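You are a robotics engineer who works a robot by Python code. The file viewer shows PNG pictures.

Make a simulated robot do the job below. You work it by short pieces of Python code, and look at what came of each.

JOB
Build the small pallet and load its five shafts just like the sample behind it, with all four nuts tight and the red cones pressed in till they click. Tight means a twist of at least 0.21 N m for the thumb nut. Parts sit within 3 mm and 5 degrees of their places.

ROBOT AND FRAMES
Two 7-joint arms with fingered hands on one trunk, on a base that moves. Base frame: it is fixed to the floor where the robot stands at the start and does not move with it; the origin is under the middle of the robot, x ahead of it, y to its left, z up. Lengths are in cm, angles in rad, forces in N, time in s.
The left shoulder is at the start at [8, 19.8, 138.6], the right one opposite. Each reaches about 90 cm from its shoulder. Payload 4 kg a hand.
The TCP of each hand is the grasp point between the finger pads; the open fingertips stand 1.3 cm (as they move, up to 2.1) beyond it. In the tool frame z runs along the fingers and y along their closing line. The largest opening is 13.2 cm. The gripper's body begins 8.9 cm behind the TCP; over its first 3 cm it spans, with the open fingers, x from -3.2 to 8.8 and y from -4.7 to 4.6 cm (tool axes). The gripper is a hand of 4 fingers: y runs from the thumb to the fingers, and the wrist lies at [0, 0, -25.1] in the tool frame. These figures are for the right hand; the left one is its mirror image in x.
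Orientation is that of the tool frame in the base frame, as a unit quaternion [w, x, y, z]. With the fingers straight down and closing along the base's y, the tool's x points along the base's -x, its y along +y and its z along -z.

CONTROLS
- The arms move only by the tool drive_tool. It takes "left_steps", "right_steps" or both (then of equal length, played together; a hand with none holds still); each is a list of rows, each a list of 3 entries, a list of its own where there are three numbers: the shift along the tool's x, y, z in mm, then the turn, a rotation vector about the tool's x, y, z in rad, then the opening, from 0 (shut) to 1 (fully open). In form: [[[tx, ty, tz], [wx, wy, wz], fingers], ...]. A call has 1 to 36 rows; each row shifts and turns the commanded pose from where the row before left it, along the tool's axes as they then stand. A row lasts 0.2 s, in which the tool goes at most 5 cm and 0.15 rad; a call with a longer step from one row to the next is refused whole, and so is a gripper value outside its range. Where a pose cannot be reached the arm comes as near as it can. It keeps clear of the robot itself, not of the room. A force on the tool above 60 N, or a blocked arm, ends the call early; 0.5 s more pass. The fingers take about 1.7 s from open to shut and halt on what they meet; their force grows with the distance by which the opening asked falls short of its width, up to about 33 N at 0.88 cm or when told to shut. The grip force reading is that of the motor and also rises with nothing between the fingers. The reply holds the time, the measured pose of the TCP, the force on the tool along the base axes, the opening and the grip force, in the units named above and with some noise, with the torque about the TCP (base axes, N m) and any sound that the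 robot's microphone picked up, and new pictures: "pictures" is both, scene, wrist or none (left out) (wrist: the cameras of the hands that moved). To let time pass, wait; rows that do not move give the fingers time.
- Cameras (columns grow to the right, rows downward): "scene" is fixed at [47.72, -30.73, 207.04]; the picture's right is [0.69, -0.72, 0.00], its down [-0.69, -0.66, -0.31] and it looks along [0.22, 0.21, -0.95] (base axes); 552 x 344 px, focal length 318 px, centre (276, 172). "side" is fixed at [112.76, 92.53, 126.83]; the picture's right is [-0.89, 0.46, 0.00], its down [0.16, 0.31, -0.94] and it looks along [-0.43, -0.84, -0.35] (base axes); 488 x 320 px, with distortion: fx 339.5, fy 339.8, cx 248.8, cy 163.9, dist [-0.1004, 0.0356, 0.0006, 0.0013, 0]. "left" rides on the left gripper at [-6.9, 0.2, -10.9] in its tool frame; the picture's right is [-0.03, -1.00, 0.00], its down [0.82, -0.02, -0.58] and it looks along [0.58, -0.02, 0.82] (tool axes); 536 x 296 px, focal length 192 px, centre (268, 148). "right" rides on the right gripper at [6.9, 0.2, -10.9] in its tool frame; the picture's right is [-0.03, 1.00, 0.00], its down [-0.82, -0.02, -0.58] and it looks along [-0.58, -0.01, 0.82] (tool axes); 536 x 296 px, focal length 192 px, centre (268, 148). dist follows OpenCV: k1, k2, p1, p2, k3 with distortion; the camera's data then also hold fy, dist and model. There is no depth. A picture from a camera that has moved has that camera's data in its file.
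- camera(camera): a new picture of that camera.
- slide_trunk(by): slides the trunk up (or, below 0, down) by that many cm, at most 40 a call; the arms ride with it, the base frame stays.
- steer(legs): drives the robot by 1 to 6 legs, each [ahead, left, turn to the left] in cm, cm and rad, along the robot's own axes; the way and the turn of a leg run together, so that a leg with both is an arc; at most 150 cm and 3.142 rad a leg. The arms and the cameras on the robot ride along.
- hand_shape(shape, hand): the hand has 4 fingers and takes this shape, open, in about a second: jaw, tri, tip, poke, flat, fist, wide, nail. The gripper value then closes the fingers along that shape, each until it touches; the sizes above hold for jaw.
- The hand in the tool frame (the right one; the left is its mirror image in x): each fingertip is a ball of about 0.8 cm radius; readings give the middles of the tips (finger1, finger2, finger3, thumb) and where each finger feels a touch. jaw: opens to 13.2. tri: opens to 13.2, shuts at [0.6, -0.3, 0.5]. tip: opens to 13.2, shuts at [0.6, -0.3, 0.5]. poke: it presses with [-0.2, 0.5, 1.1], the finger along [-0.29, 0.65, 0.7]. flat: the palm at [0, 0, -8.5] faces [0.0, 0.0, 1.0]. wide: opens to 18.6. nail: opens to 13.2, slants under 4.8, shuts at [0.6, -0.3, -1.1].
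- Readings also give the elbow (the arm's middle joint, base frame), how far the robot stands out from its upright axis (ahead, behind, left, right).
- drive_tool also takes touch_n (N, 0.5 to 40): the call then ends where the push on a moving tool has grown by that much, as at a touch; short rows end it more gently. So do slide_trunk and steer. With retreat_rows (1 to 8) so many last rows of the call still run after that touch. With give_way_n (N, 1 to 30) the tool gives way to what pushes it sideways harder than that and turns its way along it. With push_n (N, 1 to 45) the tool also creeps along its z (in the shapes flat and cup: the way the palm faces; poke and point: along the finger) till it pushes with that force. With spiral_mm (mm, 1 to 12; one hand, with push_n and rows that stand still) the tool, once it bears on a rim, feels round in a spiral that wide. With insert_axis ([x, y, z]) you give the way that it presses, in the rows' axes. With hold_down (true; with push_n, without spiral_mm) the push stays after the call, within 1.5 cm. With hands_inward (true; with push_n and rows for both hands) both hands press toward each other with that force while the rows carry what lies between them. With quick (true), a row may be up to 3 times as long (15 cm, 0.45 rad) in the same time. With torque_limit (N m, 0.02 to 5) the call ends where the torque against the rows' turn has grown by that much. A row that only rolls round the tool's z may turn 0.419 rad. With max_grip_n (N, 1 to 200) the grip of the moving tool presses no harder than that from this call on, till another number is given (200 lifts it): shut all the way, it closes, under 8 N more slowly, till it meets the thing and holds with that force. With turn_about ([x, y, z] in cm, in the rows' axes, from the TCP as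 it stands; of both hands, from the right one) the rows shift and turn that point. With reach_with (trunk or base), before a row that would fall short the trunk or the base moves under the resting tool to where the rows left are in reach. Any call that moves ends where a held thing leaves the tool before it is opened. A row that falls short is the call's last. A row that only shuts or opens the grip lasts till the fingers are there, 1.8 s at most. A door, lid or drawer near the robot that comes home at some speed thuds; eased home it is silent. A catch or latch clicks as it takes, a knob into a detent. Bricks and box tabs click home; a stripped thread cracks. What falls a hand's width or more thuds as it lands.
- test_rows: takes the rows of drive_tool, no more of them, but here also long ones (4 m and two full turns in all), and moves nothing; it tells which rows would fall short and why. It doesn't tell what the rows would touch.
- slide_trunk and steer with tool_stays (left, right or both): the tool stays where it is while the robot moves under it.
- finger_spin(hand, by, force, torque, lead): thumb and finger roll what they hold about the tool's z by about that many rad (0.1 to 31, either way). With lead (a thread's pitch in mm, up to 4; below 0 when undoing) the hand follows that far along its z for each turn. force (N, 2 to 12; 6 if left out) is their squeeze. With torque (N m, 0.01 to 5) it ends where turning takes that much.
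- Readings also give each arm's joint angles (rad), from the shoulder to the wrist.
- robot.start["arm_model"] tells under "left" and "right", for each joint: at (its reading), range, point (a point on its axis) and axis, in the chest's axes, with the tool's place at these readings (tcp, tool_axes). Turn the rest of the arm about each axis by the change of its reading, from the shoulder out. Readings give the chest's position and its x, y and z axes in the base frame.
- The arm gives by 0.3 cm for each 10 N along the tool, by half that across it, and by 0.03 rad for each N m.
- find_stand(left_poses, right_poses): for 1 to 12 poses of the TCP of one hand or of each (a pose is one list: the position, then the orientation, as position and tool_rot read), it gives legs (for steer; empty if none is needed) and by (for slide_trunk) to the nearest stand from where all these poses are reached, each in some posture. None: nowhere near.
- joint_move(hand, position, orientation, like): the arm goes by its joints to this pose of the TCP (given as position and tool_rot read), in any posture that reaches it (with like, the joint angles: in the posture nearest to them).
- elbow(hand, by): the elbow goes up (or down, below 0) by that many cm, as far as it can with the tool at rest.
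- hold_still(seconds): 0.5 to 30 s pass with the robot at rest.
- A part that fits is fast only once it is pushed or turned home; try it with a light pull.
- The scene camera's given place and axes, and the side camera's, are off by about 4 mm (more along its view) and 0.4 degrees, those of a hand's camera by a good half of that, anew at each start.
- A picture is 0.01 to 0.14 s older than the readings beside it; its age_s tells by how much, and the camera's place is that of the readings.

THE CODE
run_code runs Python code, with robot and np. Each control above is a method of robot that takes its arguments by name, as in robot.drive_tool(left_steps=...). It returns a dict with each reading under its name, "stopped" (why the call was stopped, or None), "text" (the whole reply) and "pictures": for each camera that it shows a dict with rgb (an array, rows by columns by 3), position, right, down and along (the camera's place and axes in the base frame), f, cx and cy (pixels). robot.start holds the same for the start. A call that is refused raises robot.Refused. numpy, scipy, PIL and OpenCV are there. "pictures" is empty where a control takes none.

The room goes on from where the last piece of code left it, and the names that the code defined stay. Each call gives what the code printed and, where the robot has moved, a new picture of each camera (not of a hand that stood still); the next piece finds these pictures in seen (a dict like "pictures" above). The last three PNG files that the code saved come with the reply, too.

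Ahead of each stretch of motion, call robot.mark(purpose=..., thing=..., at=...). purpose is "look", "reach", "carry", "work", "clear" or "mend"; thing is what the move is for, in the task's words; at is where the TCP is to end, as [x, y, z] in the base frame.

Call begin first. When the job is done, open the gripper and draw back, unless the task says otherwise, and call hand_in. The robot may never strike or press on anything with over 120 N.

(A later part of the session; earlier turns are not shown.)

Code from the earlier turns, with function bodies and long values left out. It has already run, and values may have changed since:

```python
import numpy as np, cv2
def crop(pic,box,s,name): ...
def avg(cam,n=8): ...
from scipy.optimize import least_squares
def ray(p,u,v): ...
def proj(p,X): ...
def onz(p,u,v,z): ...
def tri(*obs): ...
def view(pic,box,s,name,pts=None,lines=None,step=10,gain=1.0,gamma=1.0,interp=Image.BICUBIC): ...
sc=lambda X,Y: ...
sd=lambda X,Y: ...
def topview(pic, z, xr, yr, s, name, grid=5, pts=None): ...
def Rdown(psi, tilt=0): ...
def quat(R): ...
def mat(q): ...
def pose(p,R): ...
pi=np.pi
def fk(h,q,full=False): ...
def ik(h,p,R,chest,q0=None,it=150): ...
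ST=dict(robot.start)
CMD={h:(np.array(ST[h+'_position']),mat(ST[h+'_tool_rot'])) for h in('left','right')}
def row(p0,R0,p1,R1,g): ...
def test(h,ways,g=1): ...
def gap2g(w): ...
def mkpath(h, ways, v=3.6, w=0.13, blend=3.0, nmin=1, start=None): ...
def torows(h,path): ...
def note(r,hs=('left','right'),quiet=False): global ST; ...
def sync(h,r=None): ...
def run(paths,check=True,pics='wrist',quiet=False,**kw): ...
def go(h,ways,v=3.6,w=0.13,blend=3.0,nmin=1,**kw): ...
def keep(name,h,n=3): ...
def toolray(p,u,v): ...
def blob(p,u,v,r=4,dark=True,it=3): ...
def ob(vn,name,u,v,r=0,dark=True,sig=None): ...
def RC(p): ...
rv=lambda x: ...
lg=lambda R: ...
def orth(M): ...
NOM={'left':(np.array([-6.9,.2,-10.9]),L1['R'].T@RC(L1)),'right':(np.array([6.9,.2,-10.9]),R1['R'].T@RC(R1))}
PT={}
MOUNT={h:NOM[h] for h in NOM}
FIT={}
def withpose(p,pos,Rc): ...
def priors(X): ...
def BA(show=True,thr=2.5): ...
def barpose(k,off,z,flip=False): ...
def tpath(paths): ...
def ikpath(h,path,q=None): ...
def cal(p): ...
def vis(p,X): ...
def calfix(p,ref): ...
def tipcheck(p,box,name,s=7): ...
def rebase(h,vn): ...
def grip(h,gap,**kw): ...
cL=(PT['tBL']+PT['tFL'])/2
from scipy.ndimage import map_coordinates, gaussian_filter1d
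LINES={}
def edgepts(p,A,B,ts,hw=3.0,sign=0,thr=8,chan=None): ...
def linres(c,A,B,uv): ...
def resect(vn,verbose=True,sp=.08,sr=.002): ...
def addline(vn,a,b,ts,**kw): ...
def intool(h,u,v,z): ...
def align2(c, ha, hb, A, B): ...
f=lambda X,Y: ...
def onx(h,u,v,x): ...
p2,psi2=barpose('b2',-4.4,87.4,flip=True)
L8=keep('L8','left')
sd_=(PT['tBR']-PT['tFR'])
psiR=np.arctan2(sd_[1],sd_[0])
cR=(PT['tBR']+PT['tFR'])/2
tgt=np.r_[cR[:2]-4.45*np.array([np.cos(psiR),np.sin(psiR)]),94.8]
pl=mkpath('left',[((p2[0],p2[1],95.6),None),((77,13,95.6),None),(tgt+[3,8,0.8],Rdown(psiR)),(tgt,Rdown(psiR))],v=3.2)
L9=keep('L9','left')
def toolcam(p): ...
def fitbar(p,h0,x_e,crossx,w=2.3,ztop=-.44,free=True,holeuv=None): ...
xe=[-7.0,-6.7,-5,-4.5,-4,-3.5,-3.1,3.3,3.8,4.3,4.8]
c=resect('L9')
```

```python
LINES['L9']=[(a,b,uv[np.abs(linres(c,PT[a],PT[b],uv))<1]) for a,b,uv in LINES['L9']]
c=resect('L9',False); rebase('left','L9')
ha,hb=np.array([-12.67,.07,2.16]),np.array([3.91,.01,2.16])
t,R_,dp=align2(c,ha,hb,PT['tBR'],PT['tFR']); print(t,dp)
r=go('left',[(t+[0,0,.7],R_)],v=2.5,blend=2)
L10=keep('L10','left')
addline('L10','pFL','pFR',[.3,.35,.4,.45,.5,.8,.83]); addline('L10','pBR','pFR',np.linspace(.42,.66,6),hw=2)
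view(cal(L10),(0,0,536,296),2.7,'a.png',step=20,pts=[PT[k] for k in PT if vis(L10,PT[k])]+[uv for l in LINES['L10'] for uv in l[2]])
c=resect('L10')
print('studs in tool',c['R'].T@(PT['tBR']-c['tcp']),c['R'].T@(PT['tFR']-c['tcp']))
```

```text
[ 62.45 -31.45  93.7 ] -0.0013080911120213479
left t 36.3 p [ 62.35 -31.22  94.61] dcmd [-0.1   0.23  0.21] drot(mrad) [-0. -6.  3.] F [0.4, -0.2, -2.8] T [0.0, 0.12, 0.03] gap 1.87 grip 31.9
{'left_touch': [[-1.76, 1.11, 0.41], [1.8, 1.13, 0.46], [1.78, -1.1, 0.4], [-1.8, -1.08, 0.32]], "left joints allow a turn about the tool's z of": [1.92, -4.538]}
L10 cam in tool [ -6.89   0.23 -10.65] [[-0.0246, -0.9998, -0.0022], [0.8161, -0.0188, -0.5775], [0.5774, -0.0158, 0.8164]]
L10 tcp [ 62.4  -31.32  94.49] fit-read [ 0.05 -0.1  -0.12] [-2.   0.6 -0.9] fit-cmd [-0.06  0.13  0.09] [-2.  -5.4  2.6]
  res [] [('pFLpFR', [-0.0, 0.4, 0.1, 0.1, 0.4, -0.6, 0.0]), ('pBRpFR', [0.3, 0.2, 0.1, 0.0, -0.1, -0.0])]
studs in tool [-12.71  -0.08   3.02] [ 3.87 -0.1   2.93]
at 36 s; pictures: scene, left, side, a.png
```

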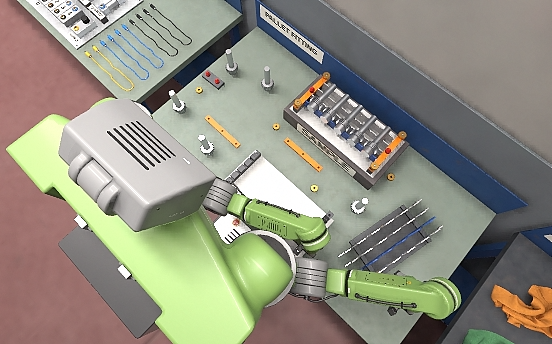

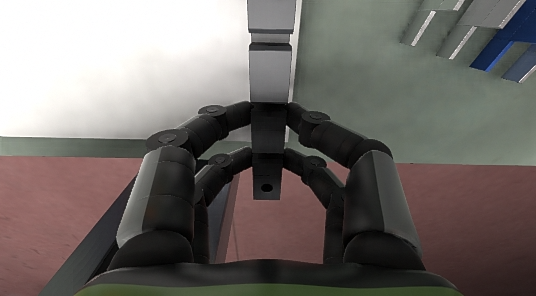

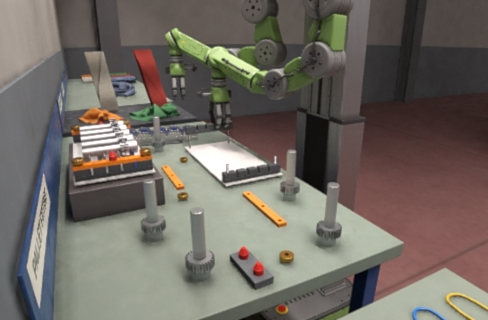

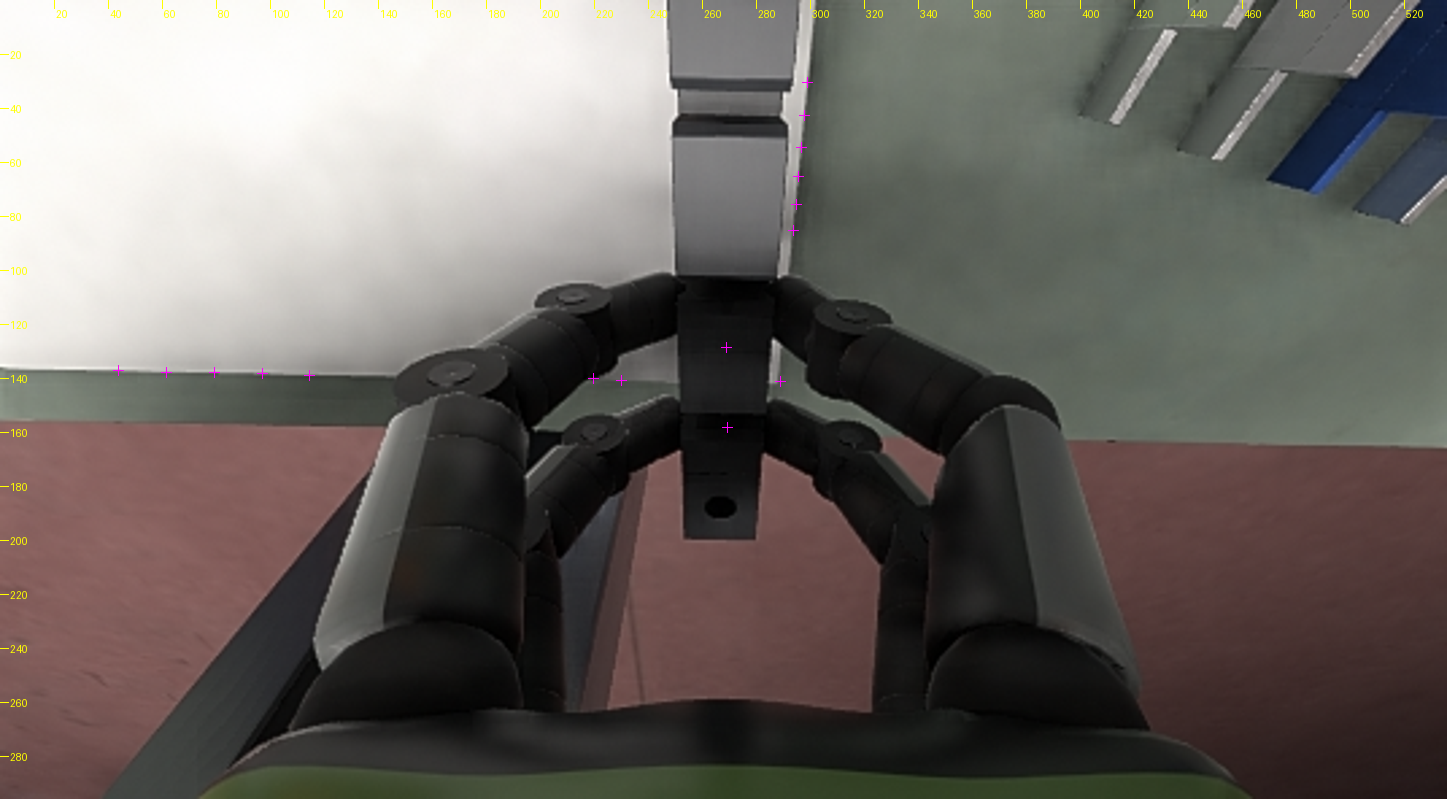

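```python
rebase('left','L10')
t,R_,dp=align2(c,ha,hb,PT['tBR'],PT['tFR']); print(t,dp)
path=[(np.r_[t[:2],z],R_,0.) for z in (94.3,94.15,94.0,93.8,93.6,93.3,92.9,92.4,91.9,91.4,90.9,90.4,89.9,89.4,89.0,88.7,88.45,88.25,88.1,87.95,87.8)]
r=run({'left':path},touch_n=5)
```

```text
[ 62.45 -31.45  93.7 ] -0.002602685790953796
left t 40.6 p [ 62.45 -31.46  88.53] dcmd [-0.   -0.01  0.73] drot(mrad) [ 2. -8.  1.] F [-0.7, 1.1, -1.5] T [0.04, -0.1, -0.04] gap 1.87 grip 31.9
STOPPED stopped in row 19 (left hand): the force on the tool changed by as much as was asked; the commanded pose now lies on the row's line, as far along as the tool got
{'left_touch': [[-1.8, 1.17, 0.34], [1.79, 1.05, 0.35], [1.85, -1.12, 0.42], [-1.83, -1.11, 0.35]], "left joints allow a turn about the tool's z of": [1.92, -4.189], 'stopped in row 19 (left hand)': "the force on the tool changed by as much as was asked; the commanded pose now lies on the row's line, as far along as the tool got"}
at 41 s; pictures: scene, left, side
```

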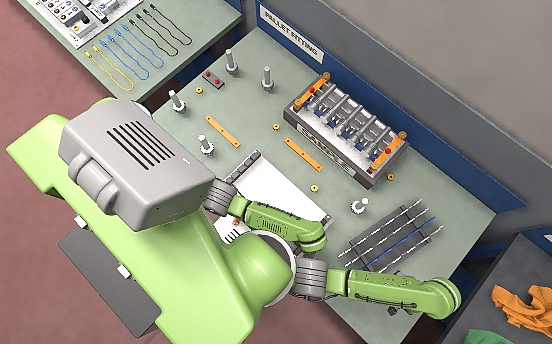

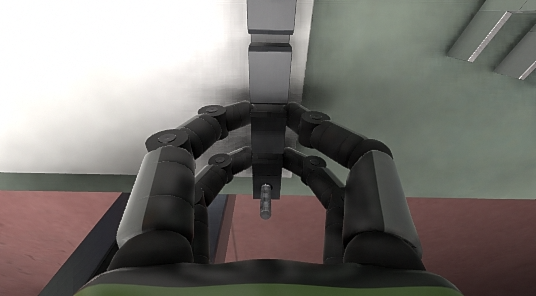

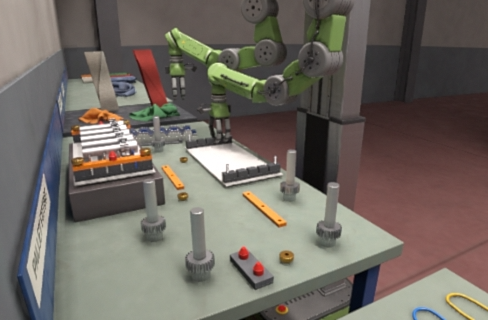

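```python
view(FIT['R2'],(280,0,440,130),9,'a.png')
view(FIT['L9'],(410,0,536,150),9,'b.png')
view(FIT['R1'],(0,0,130,200),6.5,'c.png')
```

```text
at 41 s; pictures: a.png, b.png, c.png
```

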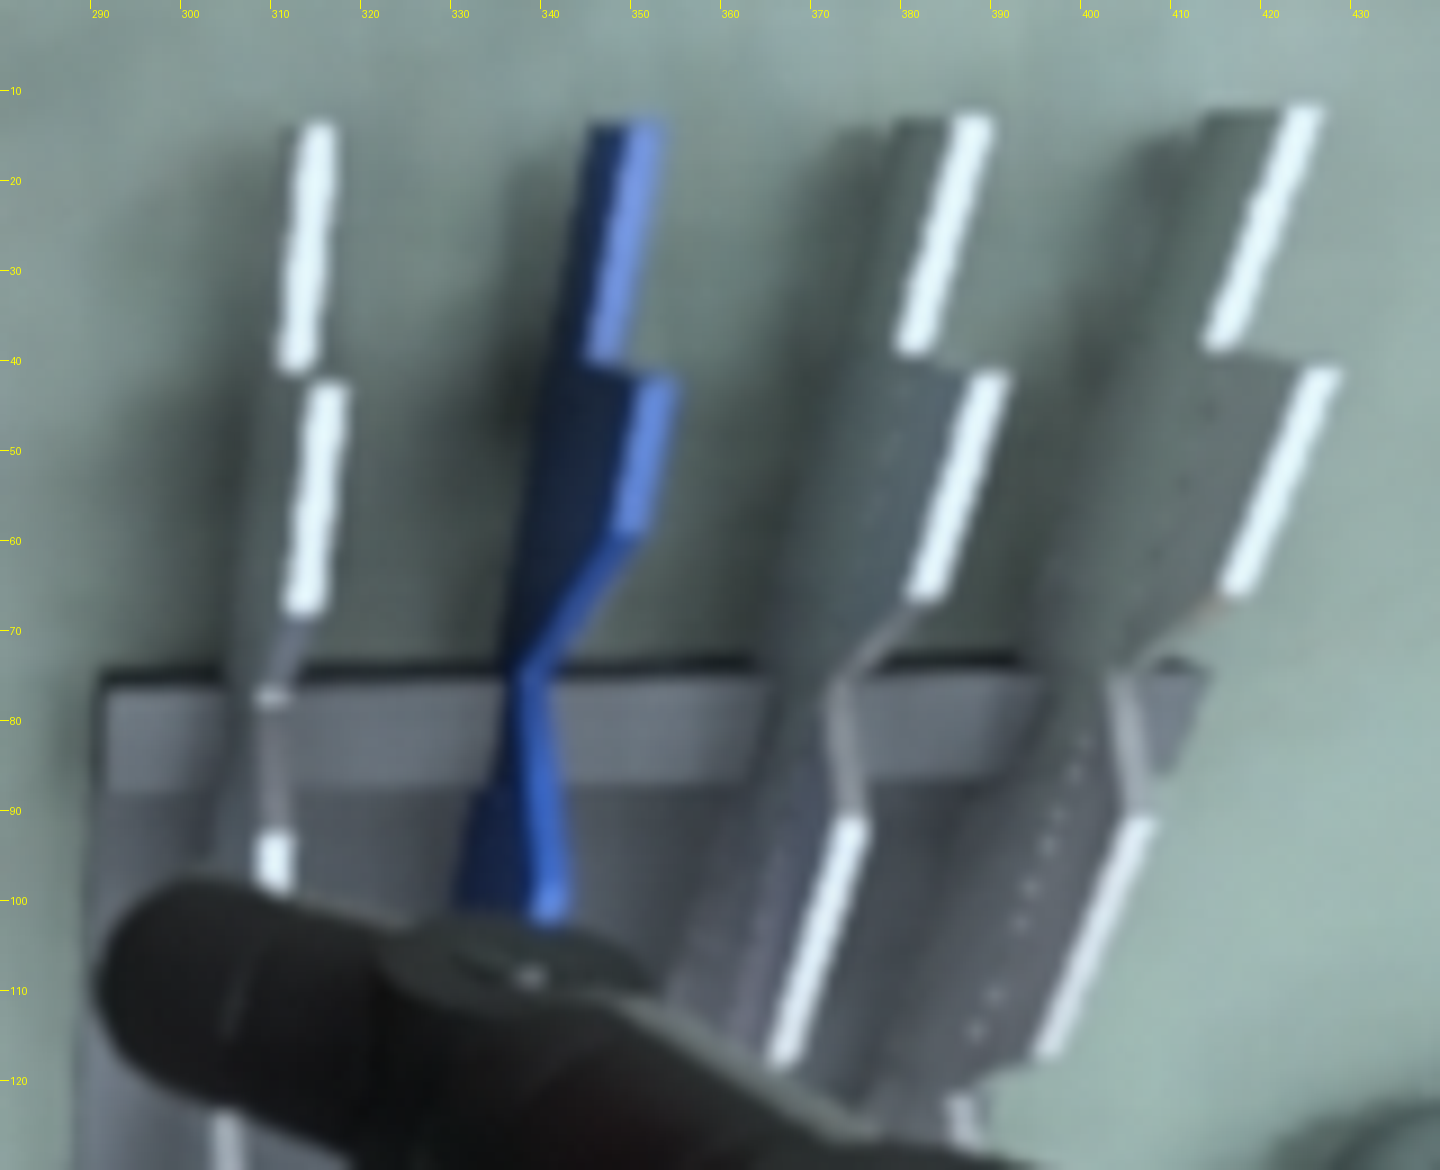

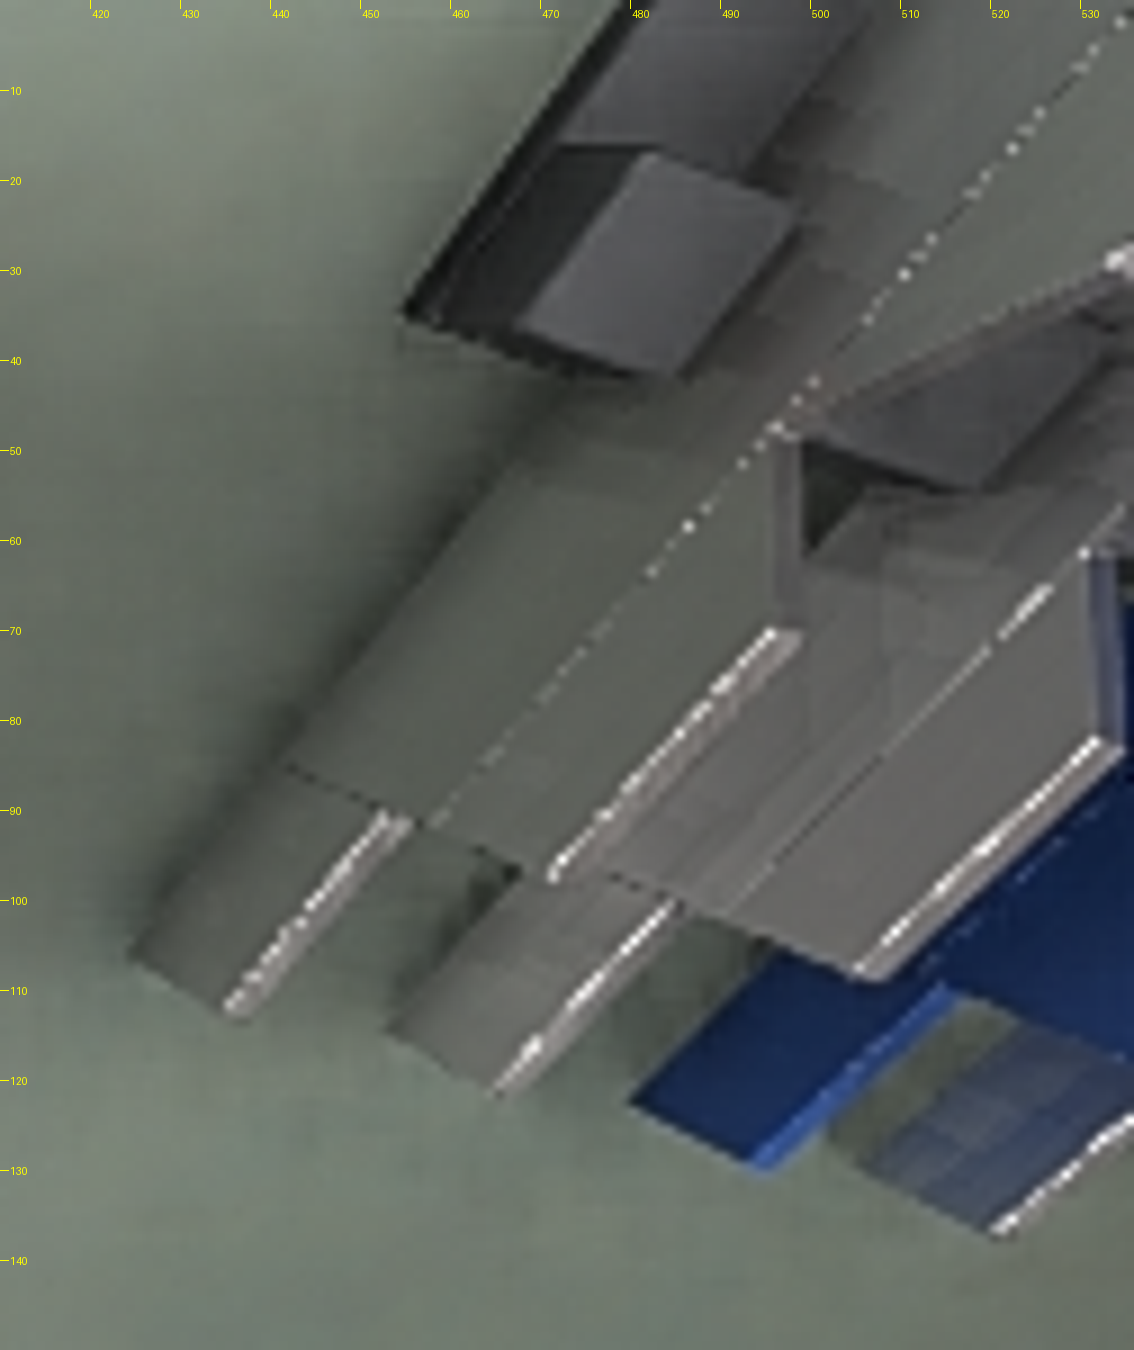

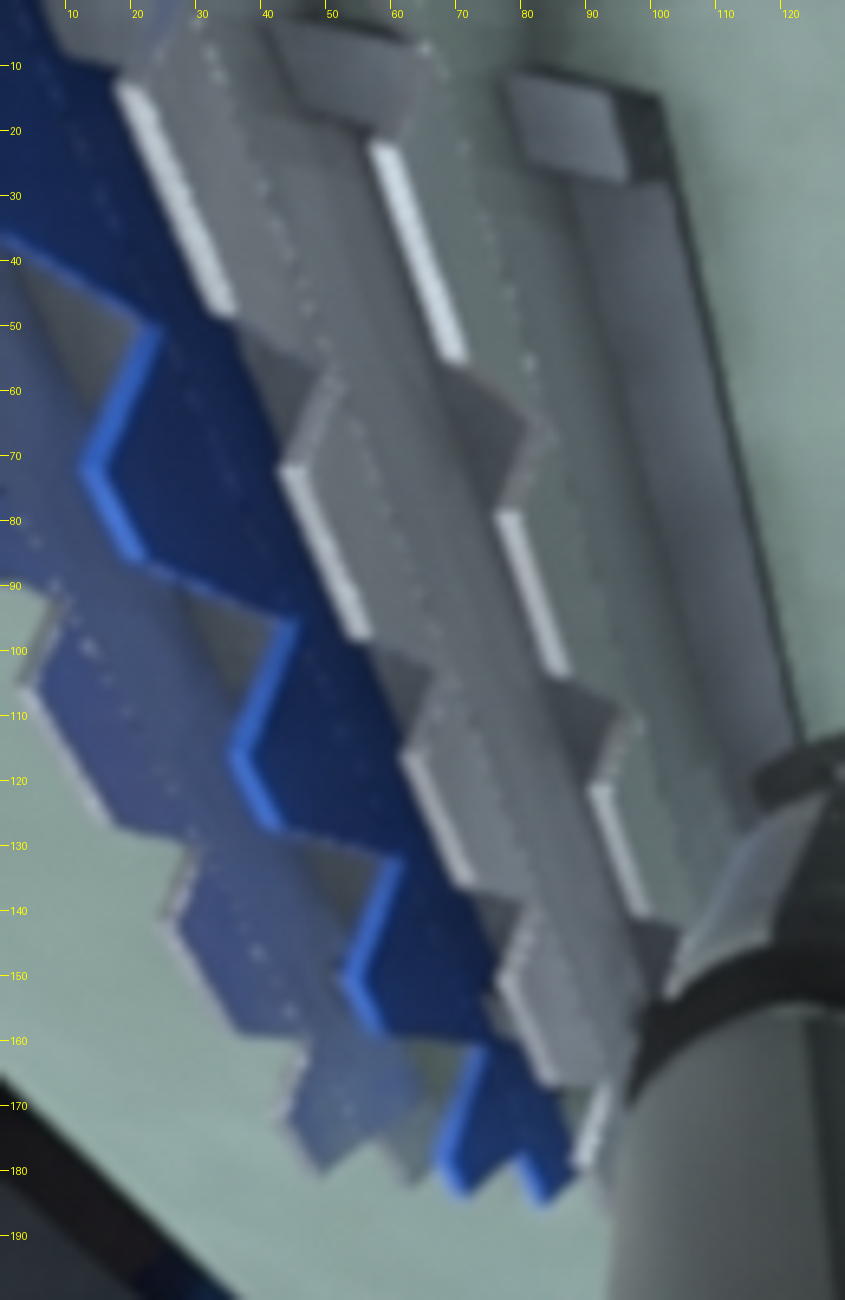

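```python
r2,l9,r1,s=FIT['R2'],FIT['L9'],FIT['R1'],FIT['S0']
a=lambda X,Y:(r2,280+X/9,Y/9); b=lambda X,Y:(l9,410+X/9,Y/9); c_=lambda X,Y:(r1,X/6.5,Y/6.5); e=lambda X,Y:(s,330+X/10,190+Y/10)
TT={'A tab end':[a(1306,106),b(234,1017)],'A tab in':[a(1219,349),b(401,815)],'A sh':[a(1326,368),b(550,882)],'A n1a':[a(1236,597),b(788,630)],'A n1 bot':[a(1120,678),b(790,432),c_(425,47)],'A n1b':[a(1142,818),c_(383,145),b(1122,265)],'A n2a':[a(1046,1058),c_(455,362)],
'B tab end':[a(975,114),b(499,1095)],'B sh':[a(992,372),b(868,976)],'B n1a':[a(925,600),b(1108,742)],'B n1b':[a(852,818),c_(127,85)],'B n2a':[a(782,1066),c_(226,314)],
'C tab end':[a(648,118),b(760,1169)],'C tab in':[a(600,362),b(948,988)],'C bot end':[a(600,124),b(630,1102)],'D tab end':[a(321,122),b(998,1235)],
'C far tab':[c_(545,1205),e(1055,268)],'C far sh':[c_(463,1198),(r2,851/2.7,607/2.7)],'D far tab':[c_(412,1185),e(1130,355)]}
for k,v in TT.items(): print(k,*tri(*v))
for k,xy in dict(An=(80,672),Af=(920,92),Bn=(147,768),Bf=(988,178),Cn=(215,864),Cf=(1055,268),Dn=(280,966),Df=(1130,355)).items(): print(k,onz(*e(*xy),87.5))
```

```text
A tab end [ 67.7  -43.56  87.13] [array([ 0.1, -0.1]), array([ 0.1, -0.1])]
A tab in [ 70.19 -44.14  87.13] [array([ 0.1, -0.3]), array([ 0.3, -0.3])]
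A sh [ 70.19 -44.1   89.13] [array([ 0.2, -0.5]), array([ 0.5, -0.4])]
A n1a [ 72.69 -44.73  89.18] [array([ 0.2, -0.5]), array([ 0.8, -0.6])]
A n1 bot [ 74.07 -45.14  87.67] [array([ 0. , -0.2]), array([-0.4,  0.5]), array([0.1, 0.6])]
A n1b [ 75.52 -45.49  89.16] [array([-0. , -0.1]), array([0.6, 0.7]), array([-0.2,  0.9])]
A n2a [ 79.03 -46.38  89.22] [array([ 0. , -0.3]), array([-0. ,  0.3])]
B tab end [ 66.74 -47.43  87.1 ] [array([ 0.1, -0.3]), array([ 0.2, -0.2])]
B sh [ 69.22 -48.04  89.18] [array([-0.,  0.]), array([-0.,  0.])]
B n1a [ 71.71 -48.61  89.17] [array([ 0.1, -0.3]), array([ 0.5, -0.4])]
B n1b [ 74.47 -49.39  89.2 ] [array([ 0., -0.]), array([0., 0.])]
B n2a [ 78.1  -50.24  89.25] [array([ 0.1, -0.4]), array([-0. ,  0.4])]
C tab end [ 65.77 -51.31  87.16] [array([-0. ,  0.1]), array([-0.1,  0.1])]
C tab in [ 68.27 -51.91  87.08] [array([ 0.1, -0.3]), array([ 0.4, -0.3])]
C bot end [ 65.81 -51.28  85.36] [array([ 0.1, -0.3]), array([ 0.2, -0.2])]
D tab end [ 64.82 -55.16  87.11] [array([-0.1,  0.4]), array([-0.3,  0.3])]
C far tab [104.09 -60.81  87.16] [array([-0. , -0.1]), array([ 0., -0.])]
C far sh [101.46 -60.04  89.21] [array([ 0.5, -0.9]), array([0. , 0.9])]
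D far tab [103.31 -64.81  87.  ] [array([0.1, 0.2]), array([-0. ,  0.1])]
An [ 67.32 -43.5   87.5 ]
Af [105.99 -53.06  87.5 ]
Bn [ 66.41 -47.4   87.5 ]
Bf [105.02 -56.9   87.5 ]
Cn [ 65.55 -51.26  87.5 ]
Cf [103.91 -60.73  87.5 ]
Dn [ 64.47 -55.11  87.5 ]
Df [103.12 -64.66  87.5 ]
at 41 s; pictures: none, as the robot has not moved
```

```python
CMD['left']=(np.r_[t[:2],88.5],R_)
robot.mark(purpose='clear',thing='second slotted bar',at=[62.4,-31.4,95])
r=grip('left',3.6)
psS=-0.243; dS=np.array([np.cos(psS),np.sin(psS)])
SC={k:np.array(v)+19.75*dS for k,v in dict(A=(67.7,-43.56),B=(66.74,-47.43),C=(65.78,-51.3),D=(64.82,-55.16)).items()}
rebase('right','R2')
po1,pso1=barpose('o1',1.8,94)
pl=mkpath('left',[((t[0],t[1],95.5),None),((75,-3,95.5),Rdown(.7)),((77,14,94.5),Rdown(1.3)),(po1,Rdown(pso1),gap2g(3.6))])
pr=mkpath('right',[((80,-61.5,99),Rdown(1.3)),(np.r_[SC['D'],94],Rdown(psS+pi),gap2g(1.7))],w=.14)
print(len(pl),len(pr),tpath({'left':pl,'right':pr}))
```

```text
left t 42.3 p [ 62.53 -31.38  88.42] dcmd [ 0.08  0.07 -0.08] drot(mrad) [-4. -4.  1.] F [0.2, 0.0, -0.5] T [0.01, 0.0, 0.03] gap 3.76 grip 0.1
{'left_mean force': [-0.51, 0.35, 0.51], 'right_mean force': [0.1, 0.21, -0.03], "left joints allow a turn about the tool's z of": [1.92, -4.189]}
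21 25 every row is in reach
at 42 s; pictures: scene, left, side
```

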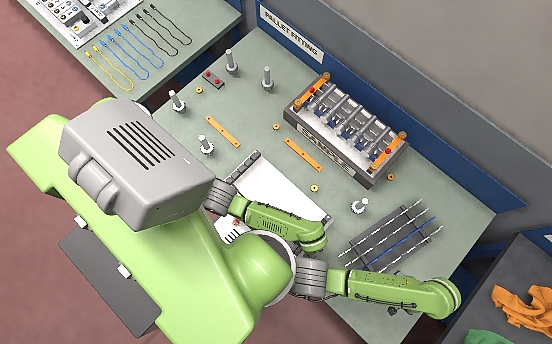

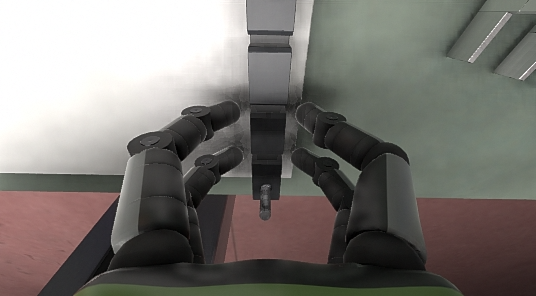

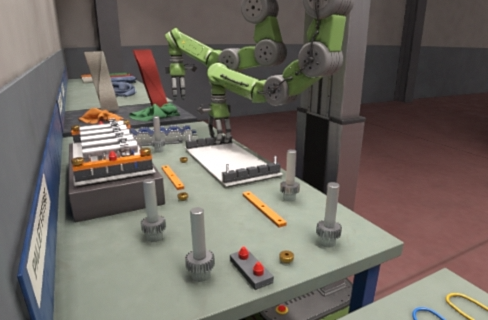

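```python
robot.mark(purpose='reach',thing='steel strip',at=[float(SC['D'][0]),float(SC['D'][1]),89.0])
r=run({'left':pl,'right':pr})
L11=keep('L11','left');R3=keep('R3','right')
def stripline(c2,psi,z0,blue=False):
    d=np.array([np.cos(psi),np.sin(psi)]); hw=2.25 if blue else 1.45
    pr=[(-19.75,0),(-19.75,1.8),(-17.2,1.8),(-17.2,3.85)]
    for k in range(-2,3): pr+=[(k*6.55-hw,3.85),(k*6.55,3.85-hw),(k*6.55+hw,3.85)]
    pr+=[(17.2,3.85),(17.2,1.8),(19.75,1.8),(19.75,0)]
    return [np.r_[np.array(c2[:2])+s*d,z0+z] for s,z in pr]
def vpts(p): return [PT[k] for k in PT if vis(p,PT[k]) and k[0] not in 'bB']
def vl(p,Ls): return [l for l in([X for X in L_ if vis(p,X)] for L_ in Ls) if len(l)>1]
view(cal(L11),(0,0,536,296),2.7,'a.png',step=20,pts=vpts(L11))
view(cal(R3),(0,0,536,296),2.7,'b.png',step=20,pts=vpts(R3),lines=vl(R3,[stripline(SC[k],psS,85.33,k=='C') for k in SC]))
```

```text
left t 47.6 p [73.63 25.98 93.84] dcmd [ 0.17  0.1  -0.16] drot(mrad) [-3. -3. -4.] F [0.0, 0.3, -0.4] T [0.03, 0.02, 0.01] gap 3.8 grip 0.0
right t 47.6 p [ 83.77 -59.93  93.99] dcmd [-0.22 -0.02 -0.01] drot(mrad) [ 2. -0.  2.] F [-0.5, 0.2, 0.2] T [0.03, 0.0, 0.0] gap 1.75 grip 0.0
{"left joints allow a turn about the tool's z of": [1.222, -4.712], "right joints allow a turn about the tool's z of": [5.934, -0.349]}
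L11 cam in tool [ -6.92   0.07 -10.81] [[-0.0291, -0.9995, 0.0028], [0.8169, -0.0255, -0.5763], [0.5761, -0.0145, 0.8172]]
R3 cam in tool [  6.9    0.21 -11.  ] [[-0.028, 0.9996, 0.0001], [-0.8168, -0.0227, -0.5765], [-0.5762, -0.0161, 0.8172]]
at 48 s; pictures: scene, right, left, side, a.png, b.png
```

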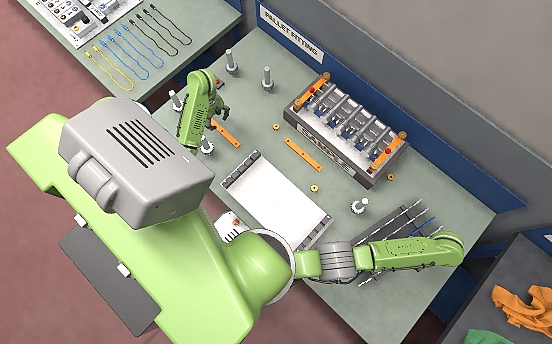

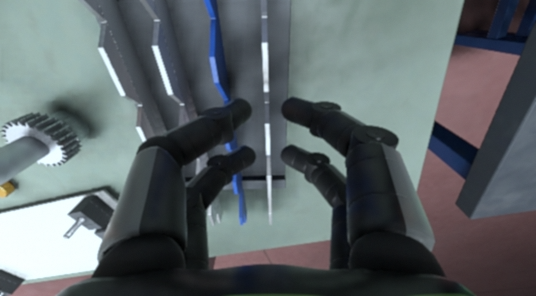

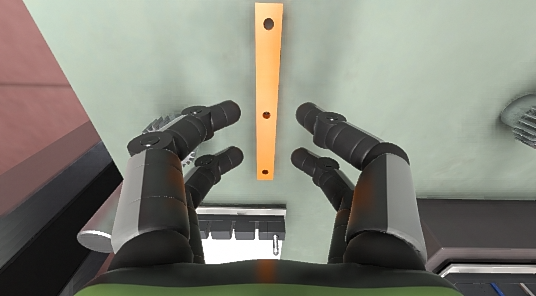

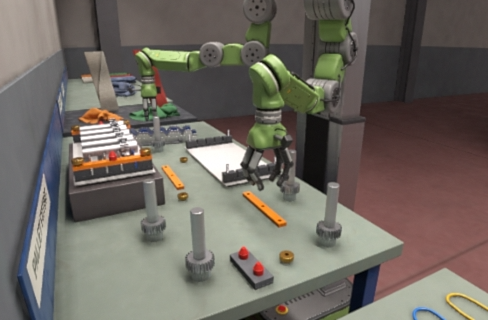

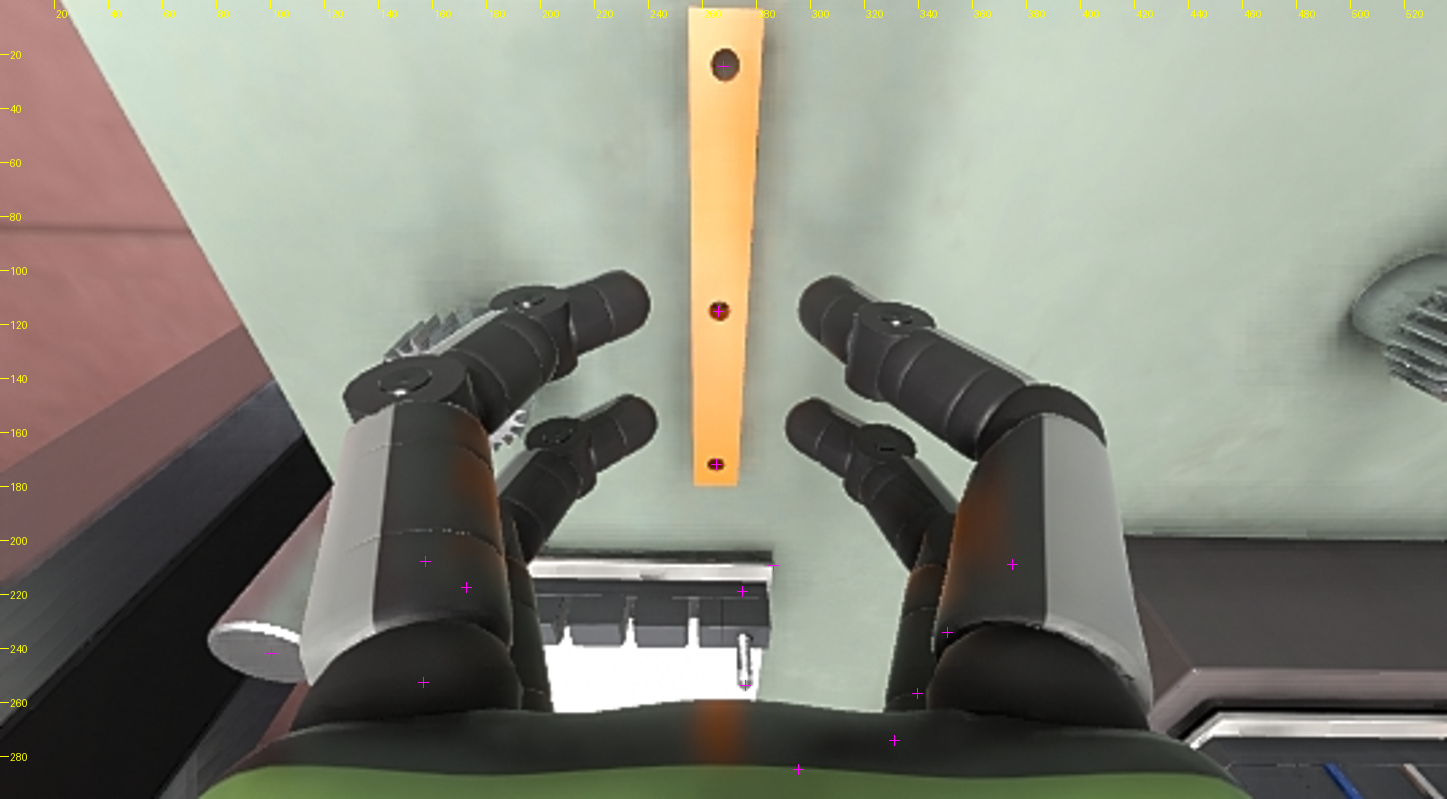

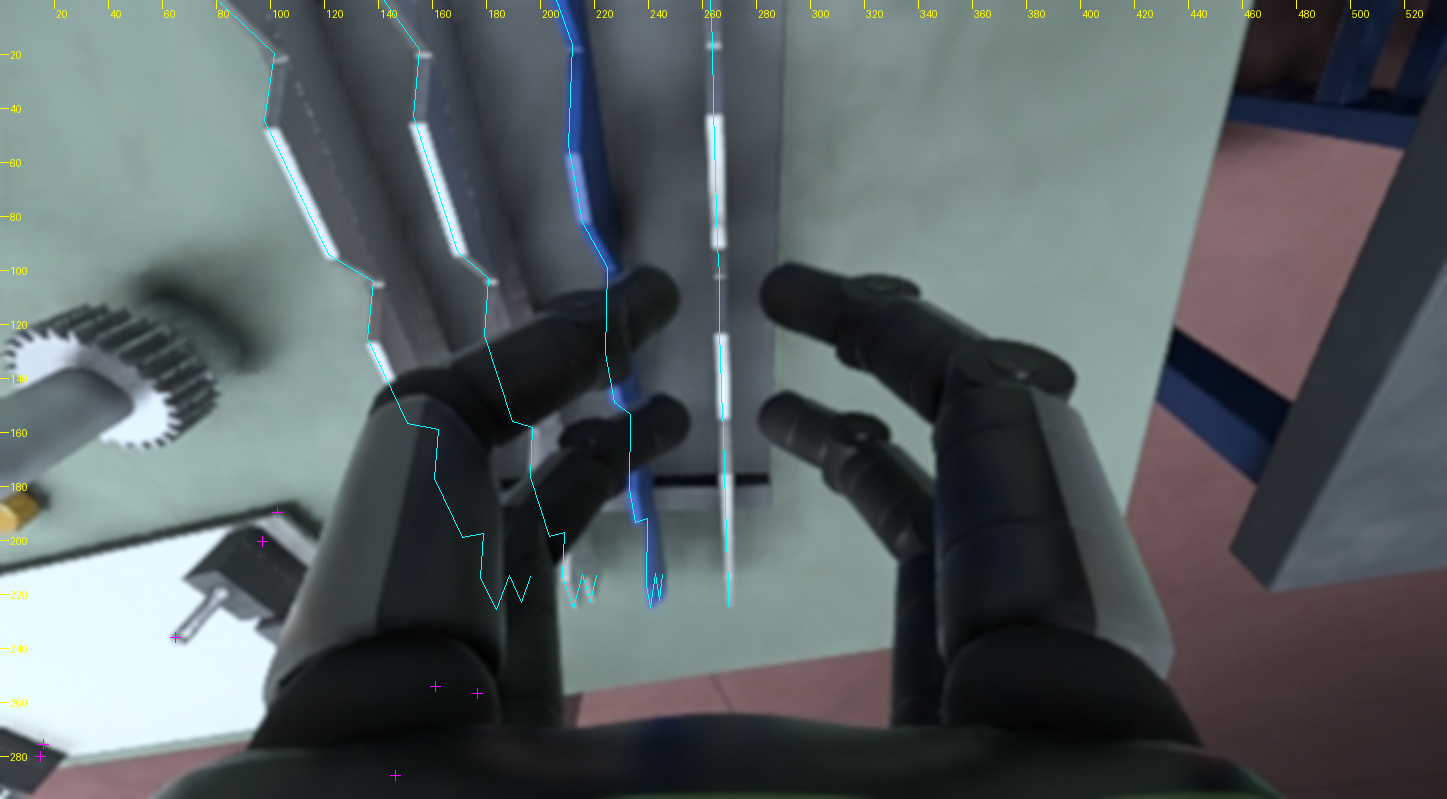

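```python
def samp(p,uv,chan=None):
    g=p['rgb'].astype(float); g=g.mean(2) if chan is None else g@np.array(chan)
    return map_coordinates(g,[uv[...,1]-.5,uv[...,0]-.5],order=1,mode='nearest')
def fitstrip(p,z,blue=False,x0=0,y0=0,zs=.15,ps=.004,show=None,maxv=258,skip=()):
    c=toolcam(p); hw=2.25 if blue else 1.45; ch=[.5,.5,0] if blue else None
    flats=[(-17.2,-13.1-hw)]+[(k*6.55+hw,(k+1)*6.55-hw) for k in range(-2,2)]+[(13.1+hw,17.2)]
    par=np.array([x0,y0,0,z,0.])
    P3=lambda q,s,y=0:np.array([q[0]+s,q[1]+q[2]*s+y,q[3]+q[4]*s])
    for it in range(3):
        mid=[];ends=[]
        for i,(a,b) in enumerate(flats):
            if i in skip: continue
            for s in np.linspace(a,b,6)[1:-1]:
                uv=proj(c,P3(par,s))
                if not 4<uv[1]<maxv: continue
                wpx=abs(proj(c,P3(par,s,.2))[0]-uv[0]); t=np.arange(-wpx-4,wpx+4,.1)
                pr=np.mean([samp(p,np.c_[uv[0]+t,np.full_like(t,uv[1]+k)],ch) for k in(-1,0,1)],0); d=gaussian_filter1d(pr,6,order=1)
                l,r_=d[:len(t)//2].argmax(),len(t)//2+d[len(t)//2:].argmin()
                if d[l]>.5 and -d[r_]>.5: mid.append((s,uv[0]+(t[l]+t[r_])/2,uv[1],(t[r_]-t[l])/wpx*.2))
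            for s,sg in((a,1),(b,-1)):
                uv=proj(c,P3(par,s))
                if not 8<uv[1]<170: continue
                t=np.arange(-.5,.5,.01); U=proj(c,np.array([P3(par,s+k) for k in t])); d=gaussian_filter1d(samp(p,U,ch),5,order=1)*sg; j=d.argmax()
                if d[j]>.4 and 5<j<94: ends.append((s,U[j][1]))
        def fun(q):
            r=[(q[3]-z)/zs,q[4]/ps,(q[0]-x0)/2]
            for s,u,v,w in mid:
                A,B=proj(c,P3(q,s-.3)),proj(c,P3(q,s+.3)); r.append((A[0]+(B[0]-A[0])*(v-A[1])/(B[1]-A[1])-u)/.3)
            for s,v in ends: r.append((proj(c,P3(q,s))[1]-v)/.7)
            return r
        sol=least_squares(fun,par,loss='soft_l1',x_scale=[.1,.1,.01,.1,.01]); par=sol.x
    print('strip x %.2f y %.2f yaw %.4f z %.2f pitch %.4f'%tuple(par),'width',np.round(np.median([m[3] for m in mid]),2),'res',np.round(sol.fun[3:],1).tolist())
    if show: view(c,(200,0,340,270),4.5,show,pts=[m[1:3] for m in mid]+[(proj(c,P3(par,s))[0],v) for s,v in ends],step=20)
    return par
def toolmove(h,par,z,xoff=0):
    # level pose that lines the tool up with a thing seen at tool x,y,yaw
    p,R=CMD[h]; psi=np.arctan2(R[1,1],R[0,1])-pi/2
    c=p+R@np.array([par[0]+xoff,par[1],par[3]]); return np.r_[c[:2],z],Rdown(psi-par[2])
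def best(h,p):
    # pose from the reading and the camera's given place
    R2=orth(RC(p)@NOM[h][1].T); t2=p['position']-R2@NOM[h][0]
    return (p['tcp']*.6+t2*.4), orth(p['R']+R2)
CMD['right']=best('right',R3)
par=fitstrip(R3,CMD['right'][0][2]-89.18,show='a.png')
pg,Rg=toolmove('right',par,89.05); print(pg,SC['D'])
r=go('right',[(pg+[0,0,2.5],Rg),(pg,Rg)],v=2.2,blend=1.5)
R4=keep('R4','right'); par=fitstrip(R4,-.13,show='b.png')
```

```text
strip x 0.07 y -0.00 yaw 0.0005 z 4.89 pitch -0.0001 width 0.43 res [0.0, -0.1, -0.0, 0.2, 0.2, -0.2, -0.2, -0.1, 0.3, -0.0, -0.2, 0.1, 0.1, -0.2, 0.1, -0.0, 0.2, -0.2, 0.5, -0.3]
[ 83.85 -59.93  89.05] [ 83.99 -59.91]
right t 48.8 p [ 84.13 -59.89  88.99] dcmd [ 0.28  0.04 -0.06] drot(mrad) [ 0.  0. -4.] F [0.8, 0.2, 0.8] T [0.01, -0.04, 0.01] gap 1.75 grip 0.1
{"right joints allow a turn about the tool's z of": [5.76, -0.349]}
R4 cam in tool [  6.86   0.25 -11.03] [[-0.0244, 0.9997, 0.0021], [-0.8156, -0.0187, -0.5783], [-0.5782, -0.0158, 0.8158]]
strip x -0.14 y 0.10 yaw -0.0017 z -0.09 pitch 0.0001 width 0.42 res [-0.6, -0.0, 0.1, 0.4, 0.4, 0.1, -0.1, 0.1, -0.3, -0.3, 0.8, -0.6, 0.0, 0.0, -0.3, 0.8, -0.3]
at 49 s; pictures: scene, right, side, a.png, b.png
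```

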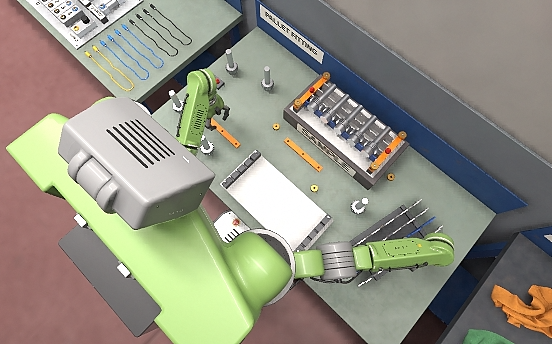

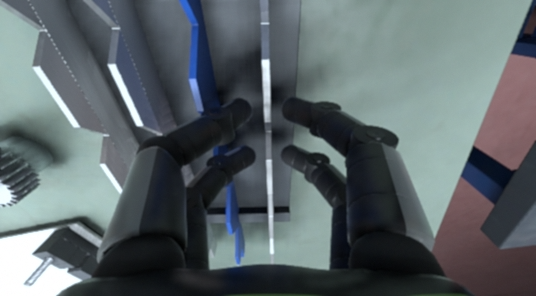

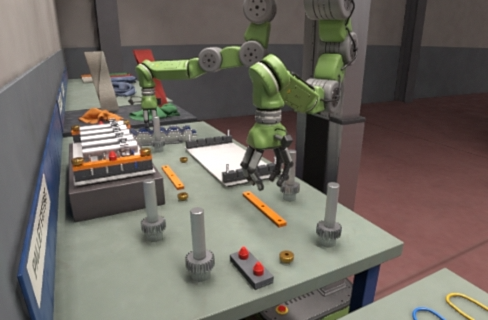

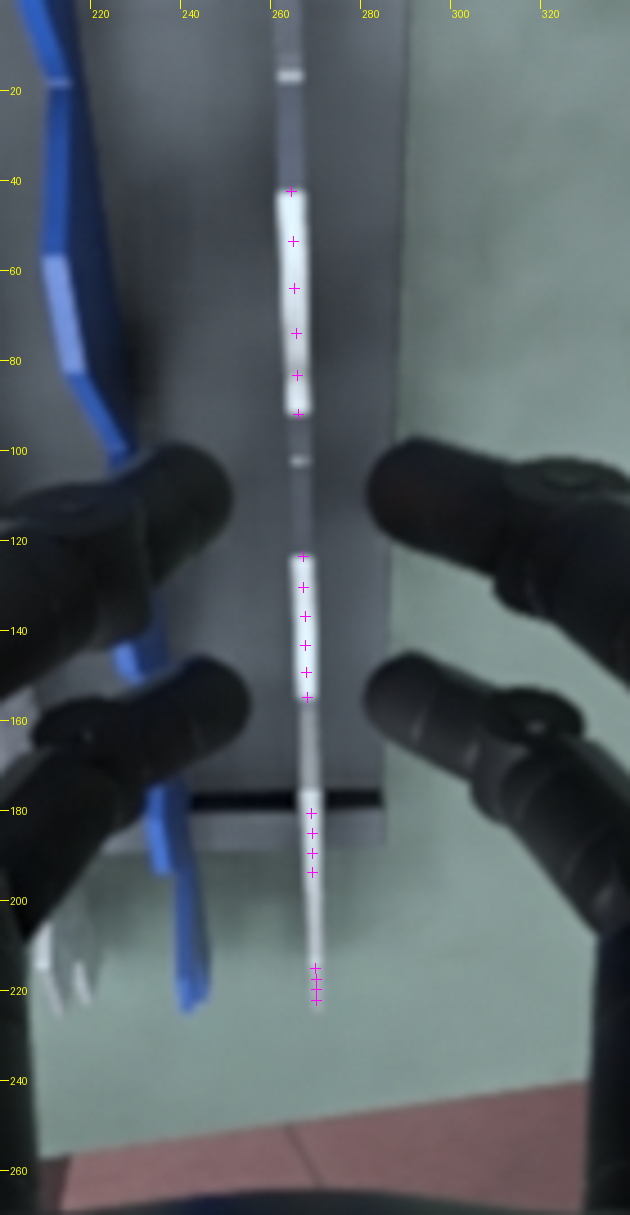

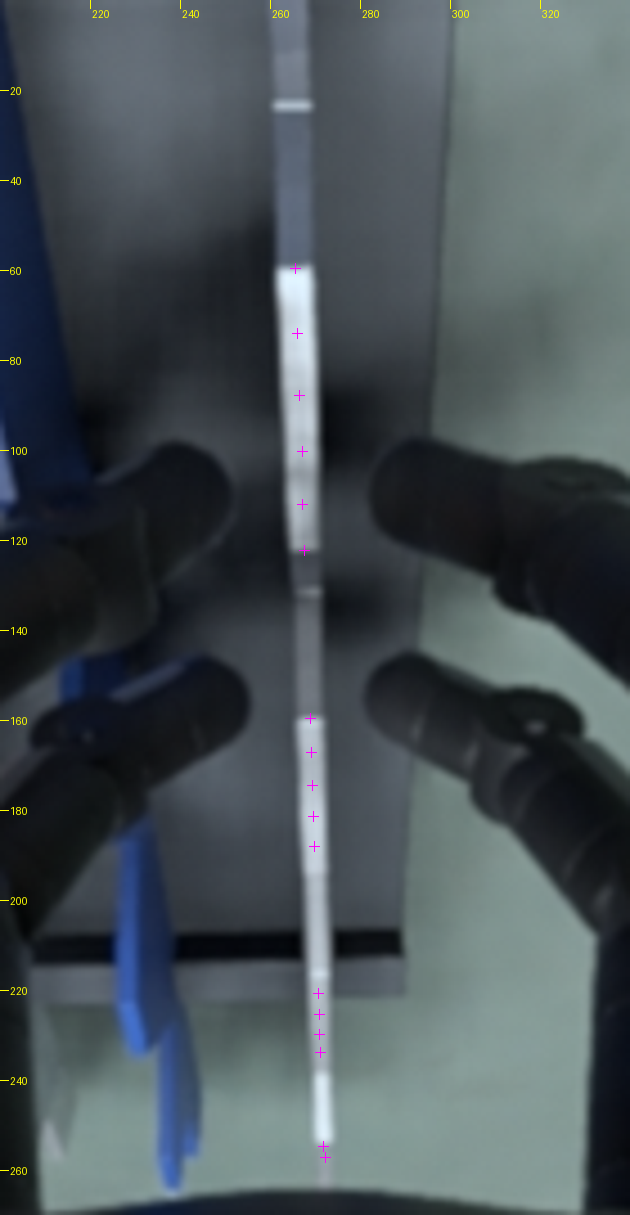

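```python
r=grip('right',0,max_grip_n=25)
cP=(cL+cR)/2; uY=(cL-cR)/np.linalg.norm(cL-cR); psP=np.arctan2(uY[1],uY[0]); uX=np.array([uY[1],-uY[0],0])
SL=[-5.37,-1.79,1.79,5.37]
def slotpos(i,z): q=cP+SL[i]*uX; return np.array([q[0],q[1],z])
print(cP,psP)
def carrypath(pg,i,mid=(74,-45)):
    return mkpath('right',[((pg[0],pg[1],96.3),None),((mid[0],mid[1],96.5),Rdown(2.25)),((slotpos(i,0)[0],-24,96.5),Rdown(psP)),(slotpos(i,96.3),Rdown(psP)),(slotpos(i,93.3),Rdown(psP))],v=3.0,w=.09,blend=2.5)
pr=carrypath(pg,3); print(len(pr),tpath({'right':pr}))
def clearance(path,half=19.8):
    m=99
    for p,R,g in path:
        for s in np.linspace(-half,half,41):
            X=p+R[:,0]*s; m=min(m,np.hypot(*(X-PT['s5'])[:2]))
    return m
print(clearance(pr))
```

```text
right t 49.9 p [ 84.12 -59.88  89.  ] dcmd [ 0.27  0.05 -0.05] drot(mrad) [-0. -2. -4.] F [-0.1, 0.5, -0.6] T [-0.01, -0.05, 0.06] gap 0.0 grip 24.8
{'left_mean force': [0.04, -0.21, 0.0], 'right_mean force': [-0.01, 0.06, 0.42], 'right_touch': [[1.71, 0.26, 0.45], [-1.82, 0.31, 0.49], [-1.89, -0.12, 0.43], [1.8, -0.07, 0.6]], "right joints allow a turn about the tool's z of": [5.76, -0.349]}
[ 66.86 -12.89  91.55] 1.569268835789785
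24 right hand would fall short: row 16, 17, 18, 19 (row 16: the arm would meet the robot's body; short by 1.8 cm and 0.052 rad; another posture of the arm reaches the last pose; with reach_with the robot looks for a place from which the rows are in reach)
11.601446530227786
at 50 s; pictures: scene, right, side
```

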